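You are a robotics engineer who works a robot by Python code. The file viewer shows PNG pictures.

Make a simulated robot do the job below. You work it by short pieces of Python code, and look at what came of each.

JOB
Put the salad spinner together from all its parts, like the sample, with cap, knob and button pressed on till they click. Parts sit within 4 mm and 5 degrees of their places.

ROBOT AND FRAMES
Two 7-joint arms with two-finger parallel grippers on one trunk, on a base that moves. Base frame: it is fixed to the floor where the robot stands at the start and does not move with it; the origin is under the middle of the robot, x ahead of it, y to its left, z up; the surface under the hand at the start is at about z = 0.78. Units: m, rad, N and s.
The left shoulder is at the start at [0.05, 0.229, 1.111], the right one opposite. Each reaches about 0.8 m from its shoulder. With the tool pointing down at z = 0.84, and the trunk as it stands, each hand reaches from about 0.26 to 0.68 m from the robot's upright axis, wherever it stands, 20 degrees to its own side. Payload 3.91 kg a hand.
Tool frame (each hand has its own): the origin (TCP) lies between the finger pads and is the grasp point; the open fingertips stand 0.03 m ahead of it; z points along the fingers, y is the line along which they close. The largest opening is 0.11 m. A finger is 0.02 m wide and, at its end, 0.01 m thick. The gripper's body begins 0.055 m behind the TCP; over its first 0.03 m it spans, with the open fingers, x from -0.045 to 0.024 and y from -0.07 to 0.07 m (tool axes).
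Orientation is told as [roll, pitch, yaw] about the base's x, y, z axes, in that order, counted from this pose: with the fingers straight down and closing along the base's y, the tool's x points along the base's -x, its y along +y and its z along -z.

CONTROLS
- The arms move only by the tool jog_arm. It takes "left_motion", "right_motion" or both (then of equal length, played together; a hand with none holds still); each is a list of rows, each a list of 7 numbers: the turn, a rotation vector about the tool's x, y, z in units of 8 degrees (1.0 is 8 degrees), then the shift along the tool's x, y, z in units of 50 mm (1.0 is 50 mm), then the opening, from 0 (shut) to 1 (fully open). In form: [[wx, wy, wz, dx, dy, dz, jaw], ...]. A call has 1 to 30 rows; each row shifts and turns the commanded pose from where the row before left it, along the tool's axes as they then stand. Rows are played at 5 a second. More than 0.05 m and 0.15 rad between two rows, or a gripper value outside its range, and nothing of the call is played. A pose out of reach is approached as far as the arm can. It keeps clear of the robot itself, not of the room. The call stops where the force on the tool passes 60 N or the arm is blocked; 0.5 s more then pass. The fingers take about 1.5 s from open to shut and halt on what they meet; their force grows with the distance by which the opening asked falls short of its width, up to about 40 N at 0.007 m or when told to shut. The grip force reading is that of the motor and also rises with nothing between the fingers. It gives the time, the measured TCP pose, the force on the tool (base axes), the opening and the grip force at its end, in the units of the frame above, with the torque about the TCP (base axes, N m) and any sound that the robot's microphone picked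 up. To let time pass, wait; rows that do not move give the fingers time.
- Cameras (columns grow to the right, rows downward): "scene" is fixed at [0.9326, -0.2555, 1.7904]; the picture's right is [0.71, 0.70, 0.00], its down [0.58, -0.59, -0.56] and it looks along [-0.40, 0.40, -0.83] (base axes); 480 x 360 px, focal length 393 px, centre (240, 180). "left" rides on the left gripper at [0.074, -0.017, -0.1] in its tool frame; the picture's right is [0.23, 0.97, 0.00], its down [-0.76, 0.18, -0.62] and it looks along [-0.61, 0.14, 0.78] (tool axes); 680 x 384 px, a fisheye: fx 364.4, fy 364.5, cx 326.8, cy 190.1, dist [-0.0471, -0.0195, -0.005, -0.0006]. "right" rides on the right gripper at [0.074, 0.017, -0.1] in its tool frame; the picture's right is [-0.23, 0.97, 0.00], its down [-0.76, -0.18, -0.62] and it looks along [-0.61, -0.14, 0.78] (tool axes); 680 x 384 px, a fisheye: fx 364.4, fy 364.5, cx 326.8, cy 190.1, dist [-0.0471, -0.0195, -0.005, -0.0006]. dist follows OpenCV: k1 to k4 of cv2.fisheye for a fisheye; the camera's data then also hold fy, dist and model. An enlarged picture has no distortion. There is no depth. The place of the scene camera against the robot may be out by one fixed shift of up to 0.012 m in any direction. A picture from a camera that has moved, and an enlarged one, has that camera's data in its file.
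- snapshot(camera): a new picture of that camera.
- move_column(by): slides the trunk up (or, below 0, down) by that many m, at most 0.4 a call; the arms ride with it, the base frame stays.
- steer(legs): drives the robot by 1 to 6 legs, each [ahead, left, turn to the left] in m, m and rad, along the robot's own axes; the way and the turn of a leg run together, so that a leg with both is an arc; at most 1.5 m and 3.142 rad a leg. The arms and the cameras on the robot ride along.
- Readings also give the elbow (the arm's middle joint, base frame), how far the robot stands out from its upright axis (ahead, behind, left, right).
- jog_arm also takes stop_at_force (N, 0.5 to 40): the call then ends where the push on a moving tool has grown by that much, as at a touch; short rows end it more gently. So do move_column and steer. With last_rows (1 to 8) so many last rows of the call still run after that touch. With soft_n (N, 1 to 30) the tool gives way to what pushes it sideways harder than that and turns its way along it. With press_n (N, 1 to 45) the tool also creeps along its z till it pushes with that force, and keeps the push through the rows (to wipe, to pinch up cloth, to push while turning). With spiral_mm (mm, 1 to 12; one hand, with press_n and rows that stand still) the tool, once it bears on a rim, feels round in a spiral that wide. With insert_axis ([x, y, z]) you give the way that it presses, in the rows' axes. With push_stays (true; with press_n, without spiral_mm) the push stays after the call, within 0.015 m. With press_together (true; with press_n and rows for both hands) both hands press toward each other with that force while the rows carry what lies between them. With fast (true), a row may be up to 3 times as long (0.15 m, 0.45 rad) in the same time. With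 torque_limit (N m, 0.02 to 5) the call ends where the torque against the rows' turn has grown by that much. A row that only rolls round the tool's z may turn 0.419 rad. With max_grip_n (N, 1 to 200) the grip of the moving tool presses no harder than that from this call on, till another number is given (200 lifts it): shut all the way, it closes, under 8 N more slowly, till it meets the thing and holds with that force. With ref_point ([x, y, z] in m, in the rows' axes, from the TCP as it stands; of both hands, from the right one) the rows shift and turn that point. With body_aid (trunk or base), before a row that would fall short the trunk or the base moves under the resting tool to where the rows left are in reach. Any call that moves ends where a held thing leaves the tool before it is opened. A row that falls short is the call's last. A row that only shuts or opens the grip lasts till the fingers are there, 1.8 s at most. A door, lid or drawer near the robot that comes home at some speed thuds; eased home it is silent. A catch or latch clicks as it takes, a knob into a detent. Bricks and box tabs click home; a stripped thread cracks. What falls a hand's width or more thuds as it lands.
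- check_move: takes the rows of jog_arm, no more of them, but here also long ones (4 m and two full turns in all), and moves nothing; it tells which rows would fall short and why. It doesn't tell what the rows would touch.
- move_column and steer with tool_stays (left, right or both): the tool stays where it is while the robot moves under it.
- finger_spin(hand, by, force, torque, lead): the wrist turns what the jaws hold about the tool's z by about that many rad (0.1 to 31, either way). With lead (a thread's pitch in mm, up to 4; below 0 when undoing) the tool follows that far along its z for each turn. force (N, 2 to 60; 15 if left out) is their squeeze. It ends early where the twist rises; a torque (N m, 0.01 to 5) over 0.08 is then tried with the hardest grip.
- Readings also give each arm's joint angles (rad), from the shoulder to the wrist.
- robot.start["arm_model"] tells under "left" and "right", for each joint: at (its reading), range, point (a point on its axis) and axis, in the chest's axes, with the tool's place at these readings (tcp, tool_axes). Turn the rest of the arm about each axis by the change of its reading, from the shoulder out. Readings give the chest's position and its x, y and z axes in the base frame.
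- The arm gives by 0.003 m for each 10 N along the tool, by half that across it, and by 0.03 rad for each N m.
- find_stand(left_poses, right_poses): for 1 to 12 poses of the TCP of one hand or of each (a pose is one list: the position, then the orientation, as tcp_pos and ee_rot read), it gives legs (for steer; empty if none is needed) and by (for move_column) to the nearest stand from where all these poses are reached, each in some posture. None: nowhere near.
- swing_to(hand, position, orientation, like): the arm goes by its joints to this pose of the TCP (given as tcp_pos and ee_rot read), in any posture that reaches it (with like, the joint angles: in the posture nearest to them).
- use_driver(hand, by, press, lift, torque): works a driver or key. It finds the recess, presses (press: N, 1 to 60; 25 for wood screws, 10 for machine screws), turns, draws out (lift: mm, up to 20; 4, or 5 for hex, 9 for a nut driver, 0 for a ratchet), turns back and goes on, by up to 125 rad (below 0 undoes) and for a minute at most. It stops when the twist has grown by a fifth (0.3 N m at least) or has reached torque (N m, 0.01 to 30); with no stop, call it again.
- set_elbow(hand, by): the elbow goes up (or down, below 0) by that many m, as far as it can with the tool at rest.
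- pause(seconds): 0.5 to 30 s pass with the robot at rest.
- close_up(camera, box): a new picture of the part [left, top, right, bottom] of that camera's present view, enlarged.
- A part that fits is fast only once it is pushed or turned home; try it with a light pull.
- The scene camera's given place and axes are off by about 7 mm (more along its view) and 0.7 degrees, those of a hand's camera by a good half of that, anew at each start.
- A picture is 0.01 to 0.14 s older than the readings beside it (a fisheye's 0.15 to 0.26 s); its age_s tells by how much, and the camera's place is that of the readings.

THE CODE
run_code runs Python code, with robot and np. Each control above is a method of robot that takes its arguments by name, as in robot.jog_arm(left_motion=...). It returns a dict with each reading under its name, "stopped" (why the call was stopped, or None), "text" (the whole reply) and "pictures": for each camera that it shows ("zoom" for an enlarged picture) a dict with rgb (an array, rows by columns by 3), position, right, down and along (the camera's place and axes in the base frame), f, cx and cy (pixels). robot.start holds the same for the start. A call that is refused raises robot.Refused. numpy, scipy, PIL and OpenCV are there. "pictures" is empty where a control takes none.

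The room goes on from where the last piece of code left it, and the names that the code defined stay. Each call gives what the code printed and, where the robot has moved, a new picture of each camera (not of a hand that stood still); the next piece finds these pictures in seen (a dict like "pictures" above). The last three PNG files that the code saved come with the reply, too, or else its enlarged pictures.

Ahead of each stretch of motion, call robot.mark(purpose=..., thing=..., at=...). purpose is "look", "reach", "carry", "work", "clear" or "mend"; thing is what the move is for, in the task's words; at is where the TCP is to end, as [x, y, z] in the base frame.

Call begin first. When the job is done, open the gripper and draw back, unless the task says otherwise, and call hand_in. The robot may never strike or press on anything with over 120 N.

Request:
begin()

```text
The code runs in /workdir/runs/start0.
t: 0.0
left_tcp_pos: [0.3307, 0.3532, 1.0997]
left_ee_rot: [0.0, -0.001, 0.002]
left_wrist_force: [-0.7, 0.0, -0.2]
left_torque: [0.0, -0.01, -0.04]
left_finger_gap: 0.1102
left_grip_force: 0.1
left_joint angles: [-0.017, 2.039, 0.367, 2.035, 2.143, -1.641, 0.578]
left_elbow: [0.0706, 0.5002, 1.2554]
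right_tcp_pos: [0.4161, 0.0083, 1.1564]
right_ee_rot: [0.0, 0.0, 0.0]
right_wrist_force: [-0.1, 0.1, 0.1]
right_torque: [-0.02, 0.0, 0.01]
right_finger_gap: 0.11
right_grip_force: 0.0
right_joint angles: [1.888, 0.131, -1.211, 1.379, -1.311, 2.011, -1.777]
right_elbow: [0.3406, -0.2527, 1.2174]
trunk travel left (down, up): [-0.331, 0.172]
robot x, y, heading: [0.0022, -0.0011, -0.002]
stands out: [0.461, 0.295, 0.576, 0.318]
chest position: [0.0008, 0.0004, 1.1107]
chest axes: [[1.0, 0.0, 0.0], [0.0, 1.0, 0.0], [0.0, 0.0, 1.0]]
at 0 s; pictures: scene, right, left
```

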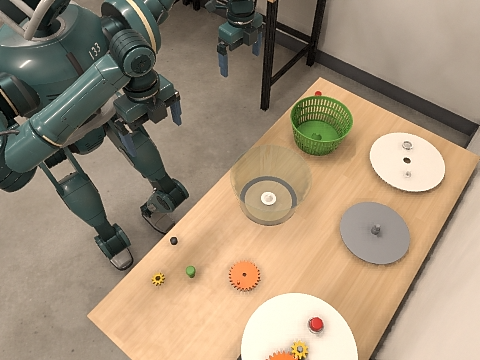

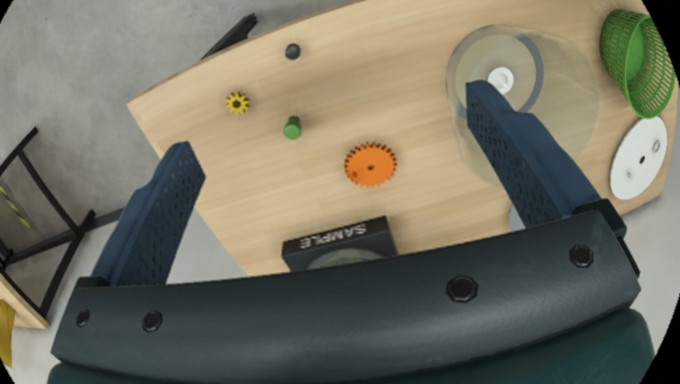

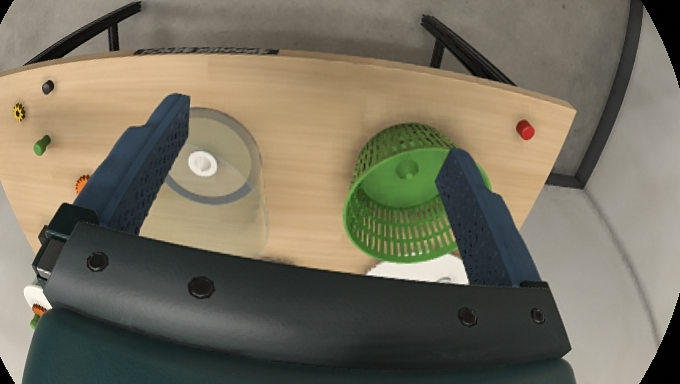

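```python
from PIL import Image
import json
print(robot.start.keys())
for k,v in robot.start['pictures'].items():
    print(k,{a:(b if a!='rgb' else b.shape) for a,b in v.items()})
print(robot.start['arm_model'])
def cu(cam,box,name):
    r=robot.close_up(camera=cam,box=box)
    p=r['pictures']['zoom']
    Image.fromarray(p['rgb']).save(name)
    return p
z1=cu('scene',[230,270,370,360],'a.png')
print({a:(b if a!='rgb' else b.shape) for a,b in z1.items()})
z2=cu('scene',[330,120,460,270],'b.png')
z3=cu('scene',[140,220,270,310],'c.png')
```

```text
dict_keys(['stopped', 'text', 't', 'left_tcp_pos', 'left_ee_rot', 'left_wrist_force', 'left_torque', 'left_finger_gap', 'left_grip_force', 'left_joint angles', 'left_elbow', 'right_tcp_pos', 'right_ee_rot', 'right_wrist_force', 'right_torque', 'right_finger_gap', 'right_grip_force', 'right_joint angles', 'right_elbow', 'trunk travel left (down, up)', 'robot x, y, heading', 'stands out', 'chest position', 'chest axes', 'pictures', 'arm_model'])
scene {'position': array([ 0.9326, -0.2555,  1.7904]), 'right': array([0.7095, 0.7047, 0.    ]), 'down': array([ 0.5825, -0.5865, -0.5627]), 'along': array([-0.3966,  0.3993, -0.8266]), 'f': 393.0, 'cx': 240.0, 'cy': 180.0, 'age_s': 0.036, 'rgb': (360, 480, 3)}
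right {'position': array([0.3428, 0.0259, 1.2573]), 'right': array([2.272e-01, 9.738e-01, 1.000e-04]), 'down': array([ 0.7617, -0.1778,  0.6231]), 'along': array([ 0.6068, -0.1414, -0.7821]), 'f': 364.4, 'cx': 326.8, 'cy': 190.1, 'fy': 364.5, 'dist': array([-0.0471, -0.0195, -0.005 , -0.0006]), 'model': 'fisheye', 'age_s': 0.187, 'rgb': (384, 680, 3)}
left {'position': array([0.2559, 0.3385, 1.1996]), 'right': array([-0.2262,  0.974 , -0.0026]), 'down': array([0.7618, 0.1786, 0.6227]), 'along': array([ 0.607 ,  0.1389, -0.7825]), 'f': 364.4, 'cx': 326.8, 'cy': 190.1, 'fy': 364.5, 'dist': array([-0.0471, -0.0195, -0.005 , -0.0006]), 'model': 'fisheye', 'age_s': 0.224, 'rgb': (384, 680, 3)}
{'left': {'at': [-0.0171, 2.03907, 0.36722, 2.03488, 2.14344, -1.64096, 0.57683], 'range': [[-1.15192, 2.96706], [-0.40143, 2.56563], [-2.56563, 2.56563], [0.03491, 2.51327], [-2.86234, 2.86234], [-2.00713, 2.00713], [-3.00197, 3.00197]], 'point': [[0.05, 0.1646, 0.0], [0.05, 0.229, 0.0], [0.0507, 0.312, 0.042], [0.0712, 0.5024, 0.146], [0.16, 0.4646, 0.1635], [0.3305, 0.3536, 0.1778], [0.3305, 0.3536, 0.1228]], 'axis': [[0.0, -1.0, 0.0], [0.9999, 0.0, -0.0171], [-0.0077, -0.8924, -0.4513], [0.3448, 0.4212, -0.8389], [-0.8359, 0.5443, -0.0702], [-0.5457, -0.838, 0.0009], [0.0003, 0.0008, 1.0]], 'slides': [False, False, False, False, False, False, False], 'tcp': [0.3304, 0.3534, -0.0122], 'tool_axes': [[-1.0, 0.0004, 0.0003], [0.0004, 1.0, -0.0008], [-0.0003, -0.0008, -1.0]]}, 'right': {'at': [1.88862, 0.13073, -1.21073, 1.37898, -1.31092, 2.00992, -1.77675], 'range': [[-1.15192, 2.96706], [-0.40143, 2.56563], [-2.56563, 2.56563], [0.03491, 2.51327], [-2.86234, 2.86234], [-2.00713, 2.00713], [-3.00197, 3.00197]], 'point': [[0.05, -0.1646, 0.0], [0.05, -0.229, 0.0], [0.1376, -0.2411, 0.0288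], [0.3421, -0.2509, 0.1035], [0.3783, -0.1719, 0.1489], [0.4162, 0.0088, 0.2356], [0.4162, 0.0088, 0.1806]], 'axis': [[0.0, -1.0, 0.0], [0.3124, 0.0, -0.9499], [0.9418, -0.1304, 0.3098], [-0.336, -0.3492, 0.8747], [0.1854, 0.886, 0.425], [-0.9788, 0.205, -0.0004], [0.0004, -0.0003, -1.0]], 'slides': [False, False, False, False, False, False, False], 'tcp': [0.4162, 0.0088, 0.0456], 'tool_axes': [[-1.0, 0.0005, -0.0004], [0.0005, 1.0, -0.0003], [0.0004, -0.0003, -1.0]]}}
{'position': array([ 0.9326, -0.2555,  1.7904]), 'right': array([0.7095, 0.7047, 0.    ]), 'down': array([ 0.5825, -0.5865, -0.5627]), 'along': array([-0.3966,  0.3993, -0.8266]), 'f': 1347.4, 'cx': 34.3, 'cy': -257.1, 'age_s': 0.036, 'rgb': (360, 480, 3)}
at 0 s; pictures: a.png, b.png, c.png
```

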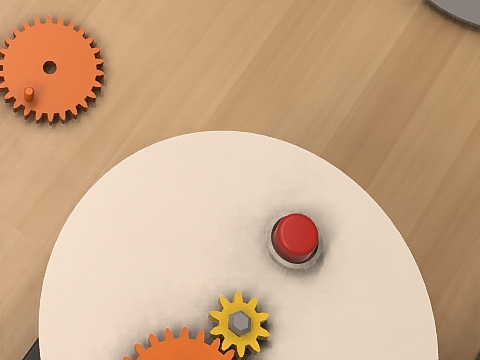

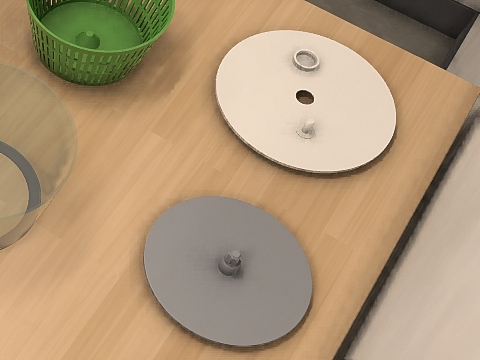

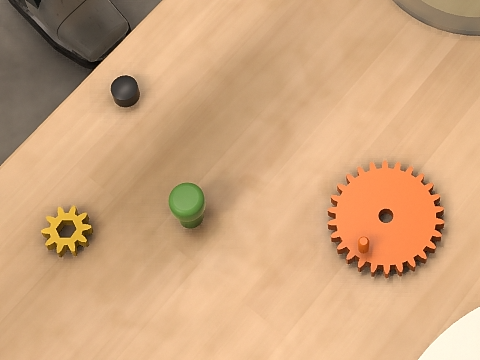

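```python
Z={}
def cu(cam,box,name=None):
    r=robot.close_up(camera=cam,box=box)
    p=r['pictures']['zoom']
    if name: Z[name]=p
    return p
def mont(names,fn,cols=2,s=1.0):
    ims=[Image.fromarray(Z[n]['rgb']) for n in names]
    ims=[i.resize((int(i.width*s),int(i.height*s)),Image.LANCZOS) for i in ims]
    w=max(i.width for i in ims);h=max(i.height for i in ims)
    rows=(len(ims)+cols-1)//cols
    M=Image.new('RGB',(w*cols,h*rows))
    for k,i in enumerate(ims): M.paste(i,((k%cols)*w,(k//cols)*h))
    M.save(fn)
cu('scene',[362,128,452,196],'s_lid')
cu('scene',[330,198,420,266],'s_plate')
cu('scene',[276,88,368,157],'s_basket')
cu('scene',[212,140,332,230],'s_bowl')
mont(['s_lid','s_plate','s_basket','s_bowl'],'a.png',2,1.5)
cu('scene',[387,135,427,185],'s_lid2')
cu('scene',[357,215,397,245],'s_plate2')
cu('scene',[280,310,340,360],'s_samp')
cu('scene',[220,256,270,296],'s_gear')
mont(['s_lid2','s_plate2','s_samp','s_gear'],'b.png',2,1.5)
cu('left',[0,260,100,340],'l_samp')
cu('right',[270,200,410,290],'r_samp')
cu('left',[330,110,510,280],'l_basket')
cu('left',[130,90,290,270],'l_bowl')
mont(['l_samp','r_samp','l_basket','l_bowl'],'c.png',2,1.0)
for k in Z: print(k,Z[k]['rgb'].shape,Z[k]['f'],Z[k]['cx'],Z[k]['cy'],Z[k]['along'])
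```

```text
s_lid (360, 480, 3) 2080.5 -644.1 275.3 [-0.3966  0.3993 -0.8266]
s_plate (360, 480, 3) 2080.5 -474.7 -95.3 [-0.3966  0.3993 -0.8266]
s_basket (360, 480, 3) 2050.3 -187.8 480.0 [-0.3966  0.3993 -0.8266]
s_bowl (360, 480, 3) 1571.9 112.0 160.0 [-0.3966  0.3993 -0.8266]
s_lid2 (360, 480, 3) 2829.4 -962.4 324.0 [-0.3966  0.3993 -0.8266]
s_plate2 (360, 480, 3) 4715.7 -1404.0 -420.0 [-0.3966  0.3993 -0.8266]
s_samp (360, 480, 3) 2829.4 -264.0 -936.0 [-0.3966  0.3993 -0.8266]
s_gear (360, 480, 3) 3536.8 195.0 -684.0 [-0.3966  0.3993 -0.8266]
l_samp (680, 680, 3) 697.2 1205.7 -17.6 [ 0.607   0.1389 -0.7825]
r_samp (680, 680, 3) 1689.2 273.8 73.5 [ 0.6068 -0.1414 -0.7821]
l_basket (680, 680, 3) 1200.3 -10.8 320.3 [ 0.607   0.1389 -0.7825]
l_bowl (680, 680, 3) 1178.0 773.6 380.4 [ 0.607   0.1389 -0.7825]
at 0 s; pictures: a.png, b.png, c.png
```

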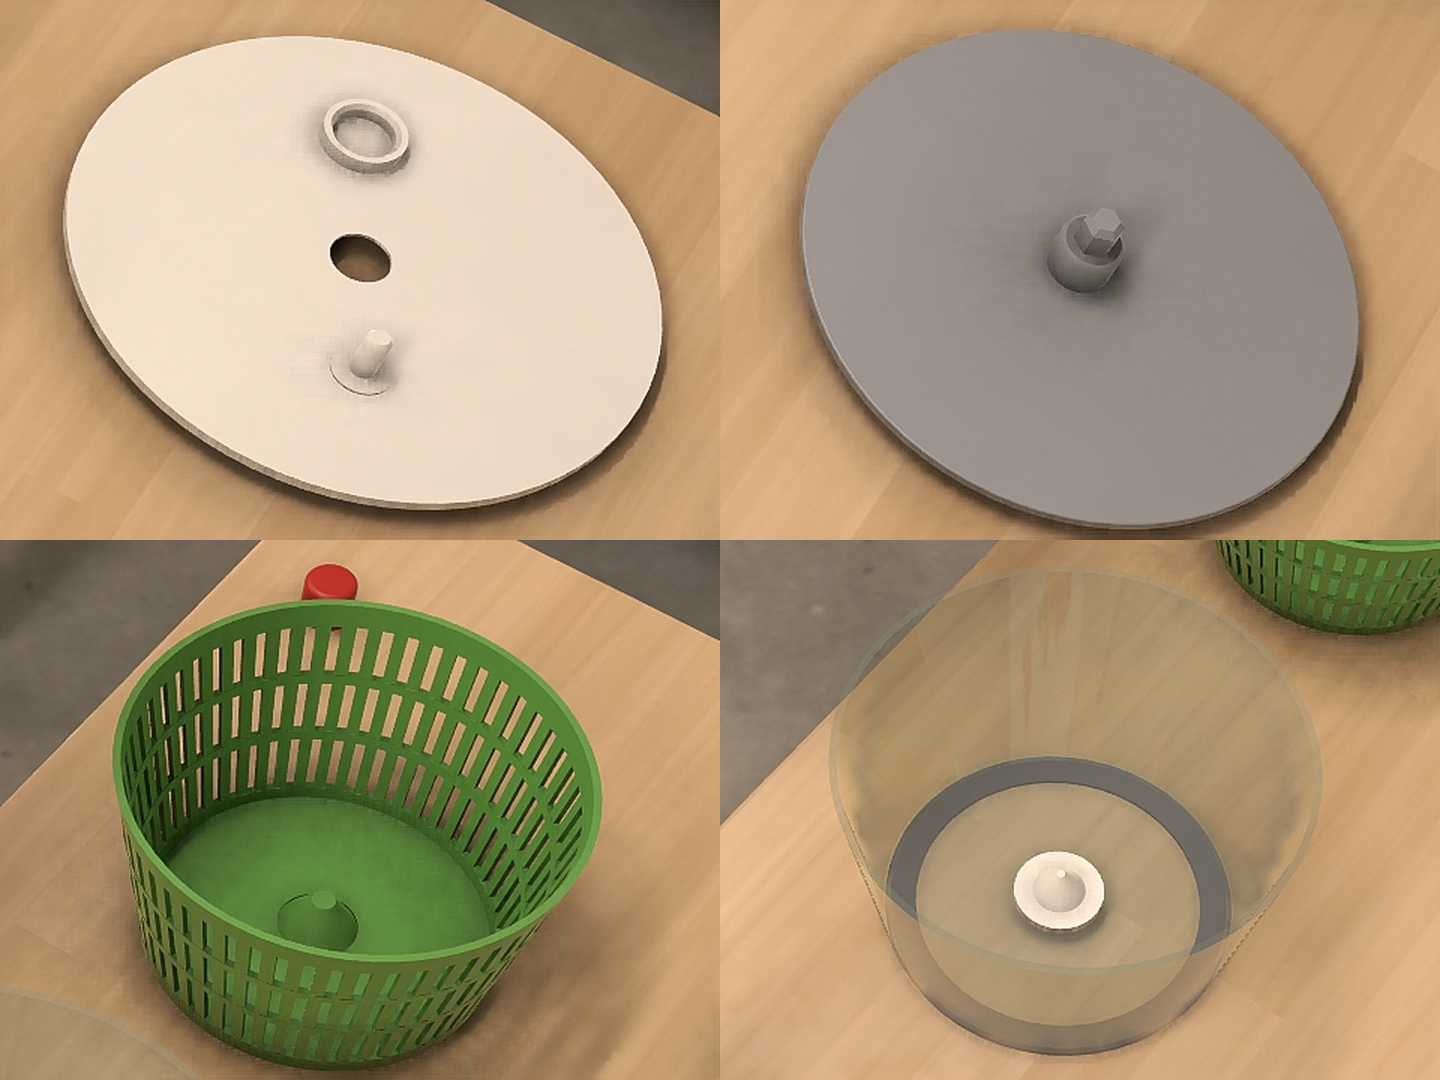

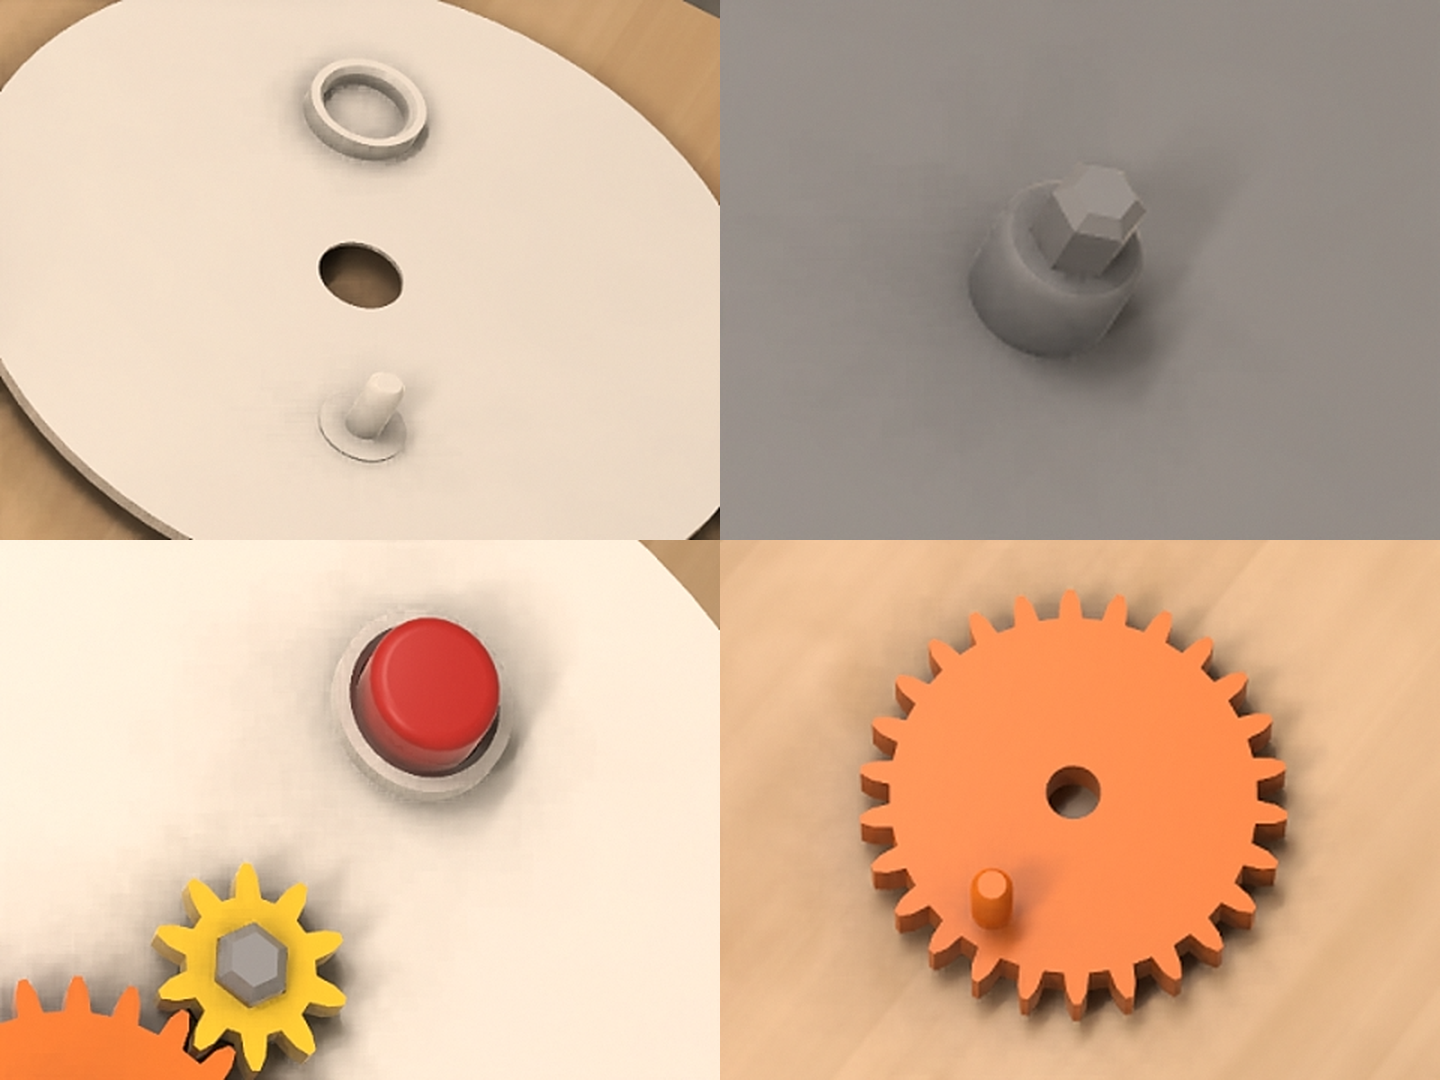

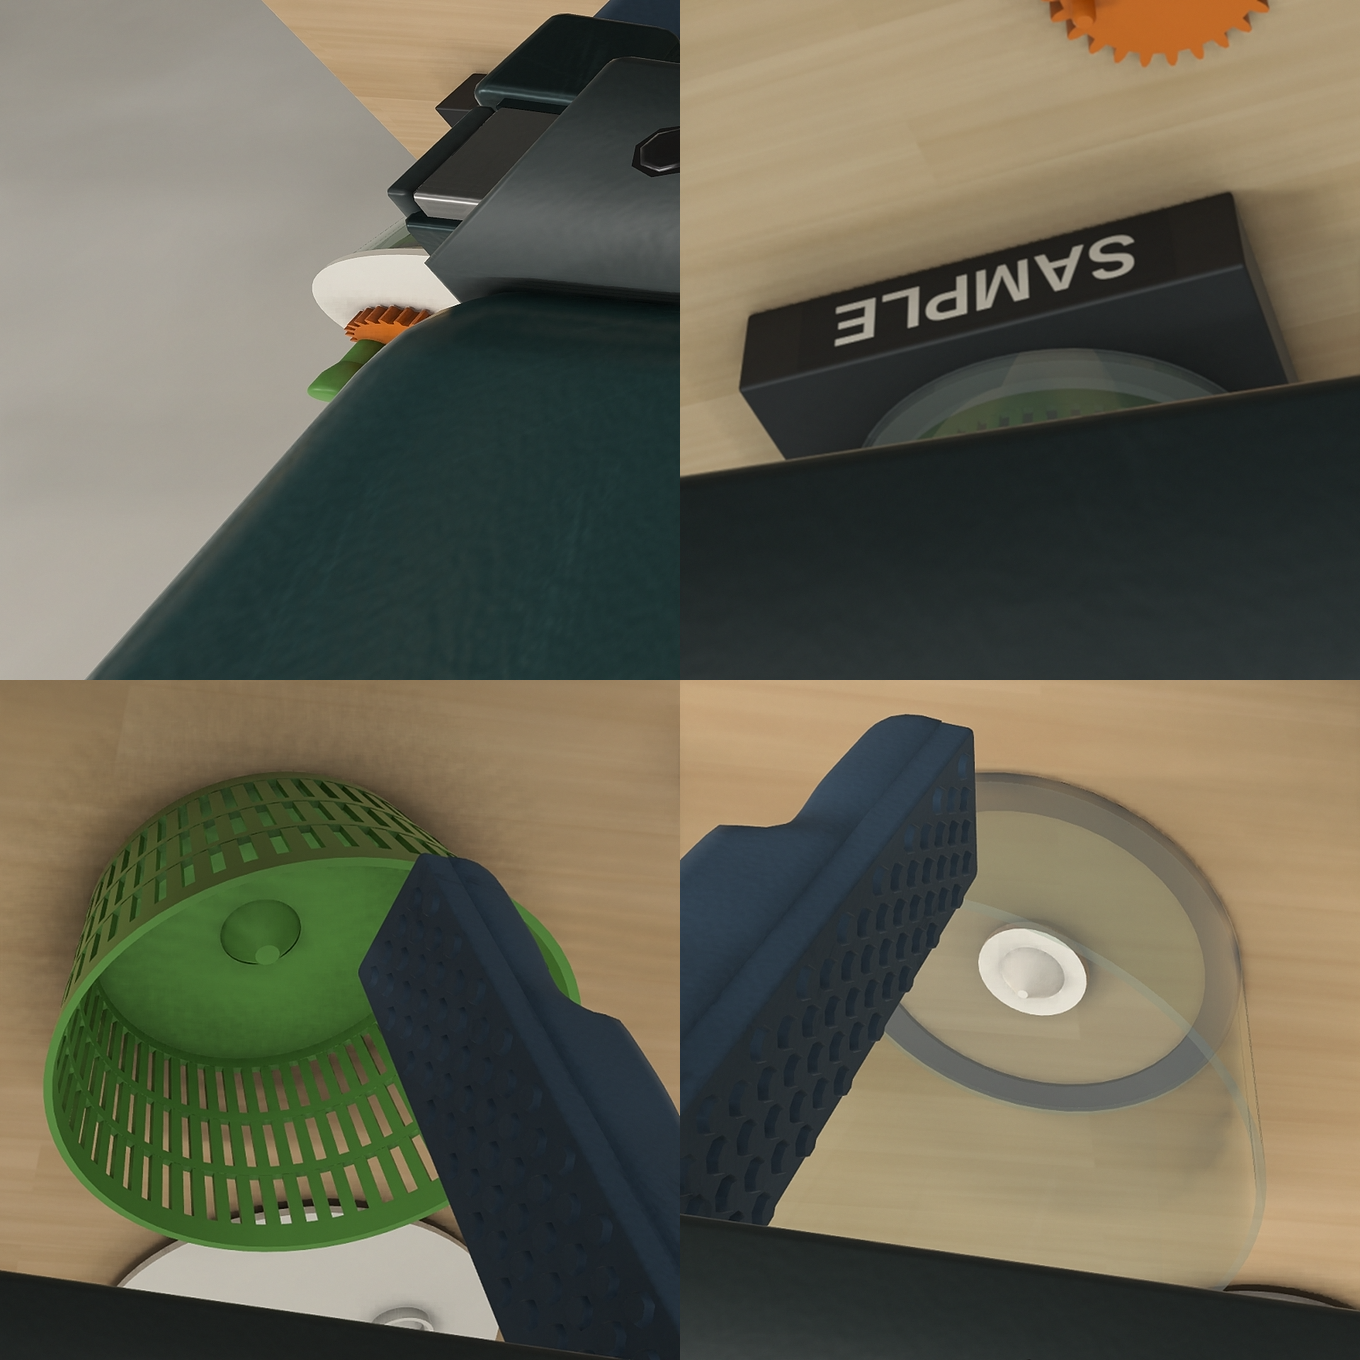

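```python
import cv2
from scipy.spatial.transform import Rotation as Rot
from scipy.optimize import least_squares
def camR(p):
    M=np.array([p['right'],p['down'],p['along']],float)
    U,S,Vt=np.linalg.svd(M); return U@Vt
def ray(p,u,v):
    if p.get('model')=='fisheye':
        K=np.array([[p['f'],0,p['cx']],[0,p['fy'],p['cy']],[0,0,1]])
        x,y=cv2.fisheye.undistortPoints(np.array([[[u,v]]],float),K,np.array(p['dist']))[0,0]
    else:
        x=(u-p['cx'])/p['f'];y=(v-p['cy'])/p['f']
    d=camR(p).T@np.array([x,y,1.]);return d/np.linalg.norm(d)
def proj(p,X):
    X=np.atleast_2d(X);c=(X-p['position'])@camR(p).T
    x=c[:,0]/c[:,2];y=c[:,1]/c[:,2]
    if p.get('model')=='fisheye':
        r=np.hypot(x,y);th=np.arctan2(np.hypot(c[:,0],c[:,1]),c[:,2]);k=p['dist']
        td=th*(1+k[0]*th**2+k[1]*th**4+k[2]*th**6+k[3]*th**8);s=td/np.maximum(r,1e-9)
        return np.c_[p['f']*x*s+p['cx'],p['fy']*y*s+p['cy']]
    return np.c_[p['f']*x+p['cx'],p['f']*y+p['cy']]
def onz(p,u,v,z):
    d=ray(p,u,v);return p['position']+d*(z-p['position'][2])/d[2]
def tri(obs):
    A=np.zeros((3,3));b=np.zeros(3)
    for p,u,v in obs:
        d=ray(p,u,v);M=np.eye(3)-np.outer(d,d);A+=M;b+=M@p['position']
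    X=np.linalg.solve(A,b)
    return X,[float(np.linalg.norm(np.cross(X-p['position'],ray(p,u,v)))) for p,u,v in obs]
np.set_printoptions(precision=4,suppress=True,linewidth=160)
cu('scene',[140,230,220,290],'s_small')
cu('right',[215,35,325,145],'r_small')
cu('left',[0,70,90,160],'l_small')
cu('right',[330,125,410,205],'r_gear')
cu('right',[435,15,615,195],'r_bowl')
cu('right',[585,0,680,125],'r_basket')
cu('right',[590,110,680,205],'r_lid')
cu('left',[490,85,590,165],'l_button')
cu('scene',[290,70,350,115],'s_button')
mont(['s_small'],'a.png',1,2.5)
mont(['r_small','l_small','r_gear','r_bowl'],'b.png',2,1.0)
mont(['r_basket','r_lid','l_button','s_button'],'c.png',2,1.0)
```

```text
at 0 s; pictures: a.png, b.png, c.png
```

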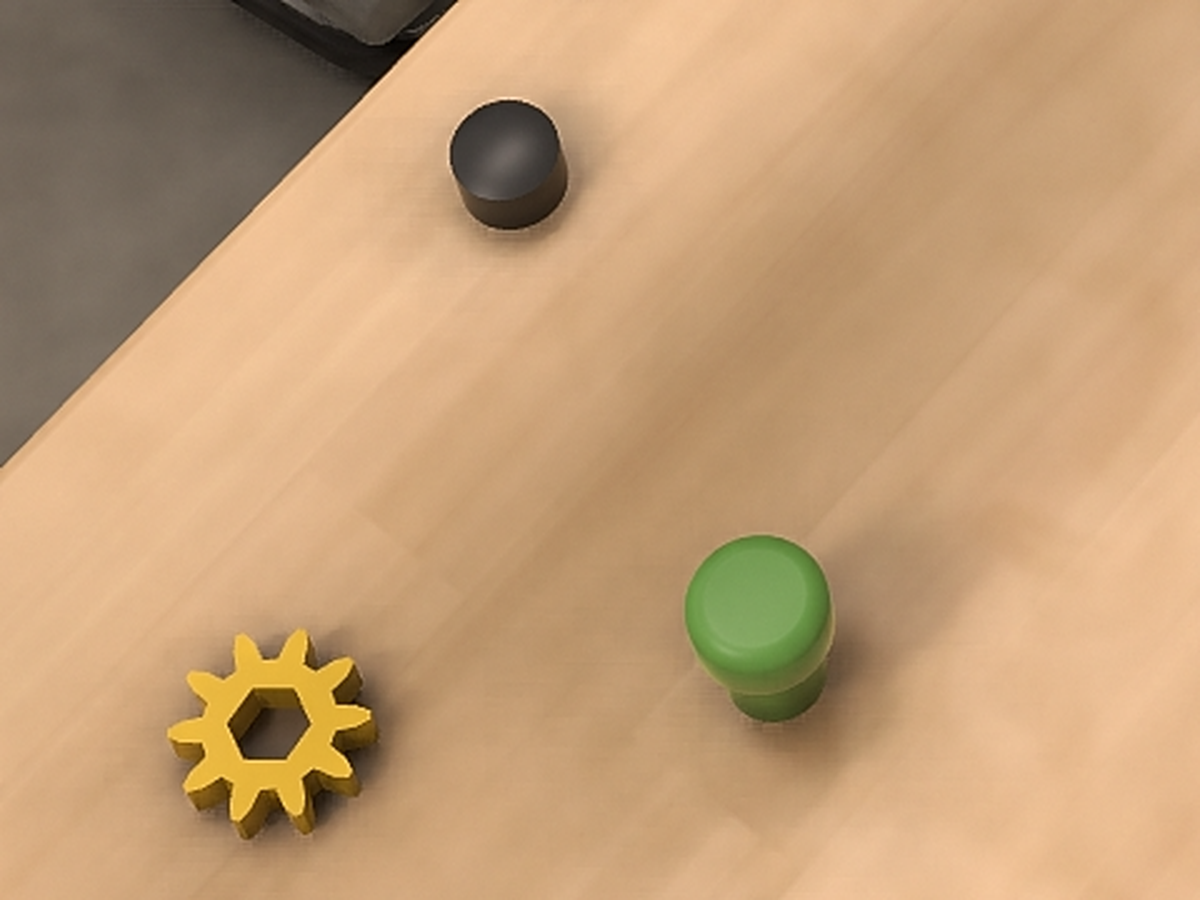

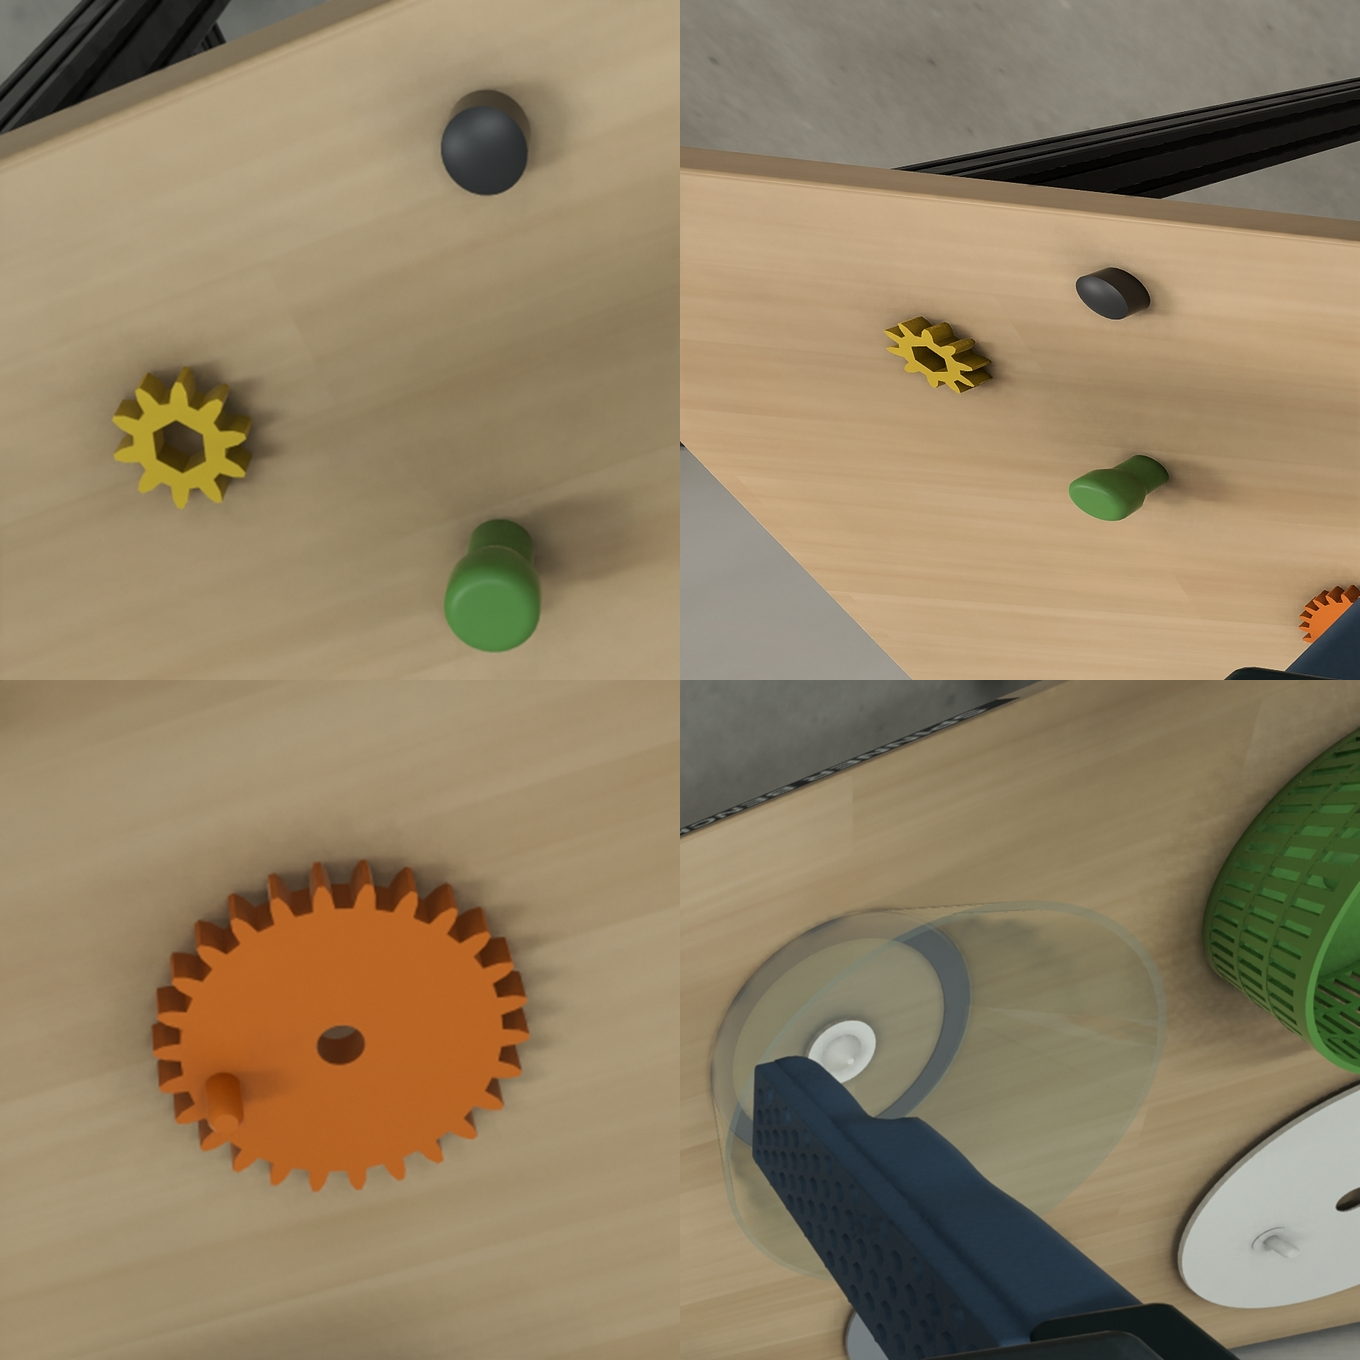

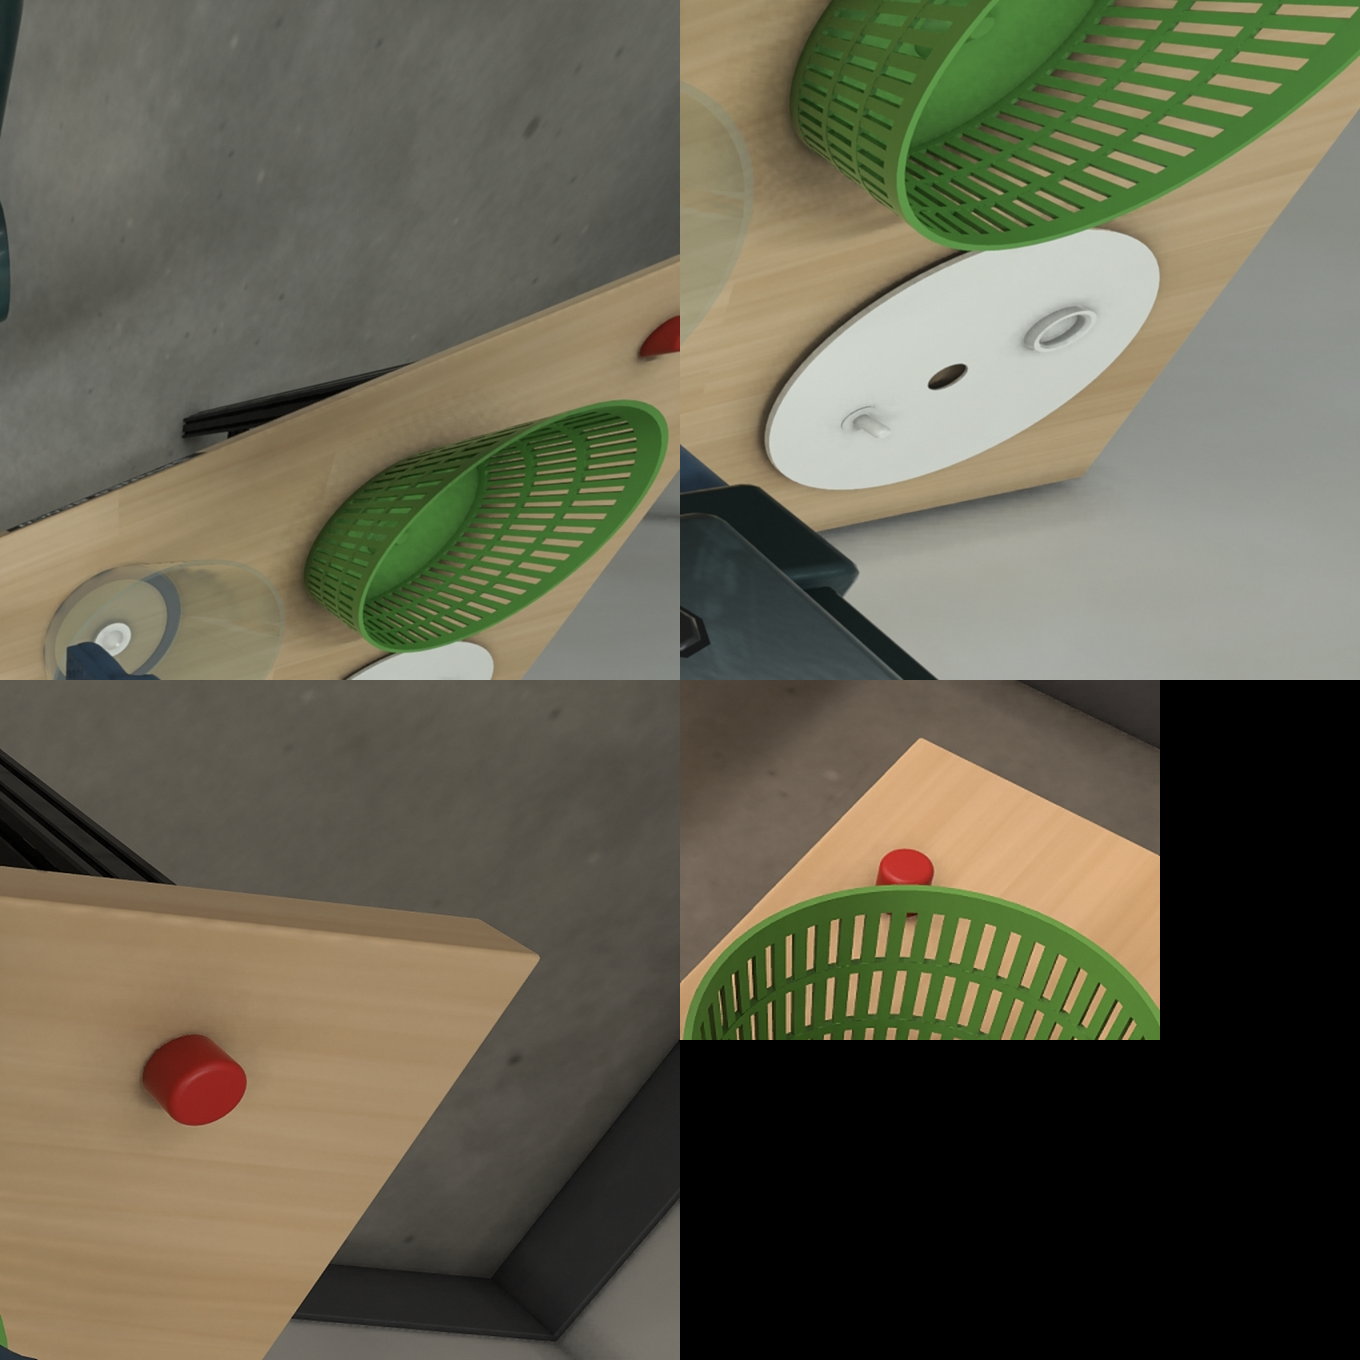

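```python
cu('scene',[205,25,275,85],'s_lf')
cu('scene',[120,90,200,150],'s_rf')
cu('scene',[70,295,130,340],'s_c1')
cu('scene',[420,130,480,175],'s_c3')
mont(['s_lf','s_rf','s_c1','s_c3'],'a.png',2,1.5)
cu('left',[140,80,220,160],'l_f1')
cu('left',[420,135,500,215],'l_f2')
cu('right',[145,130,225,210],'r_f1')
cu('right',[445,70,525,150],'r_f2')
mont(['l_f1','l_f2','r_f1','r_f2'],'b.png',2,1.0)
cu('right',[100,70,170,140],'r_c1')
cu('left',[125,20,295,90],'l_label')
cu('right',[470,50,530,110],'r_piv')
cu('left',[172,132,232,192],'l_piv')
mont(['r_c1','l_label','r_piv','l_piv'],'c.png',2,1.0)
```

```text
at 0 s; pictures: a.png, b.png, c.png
```

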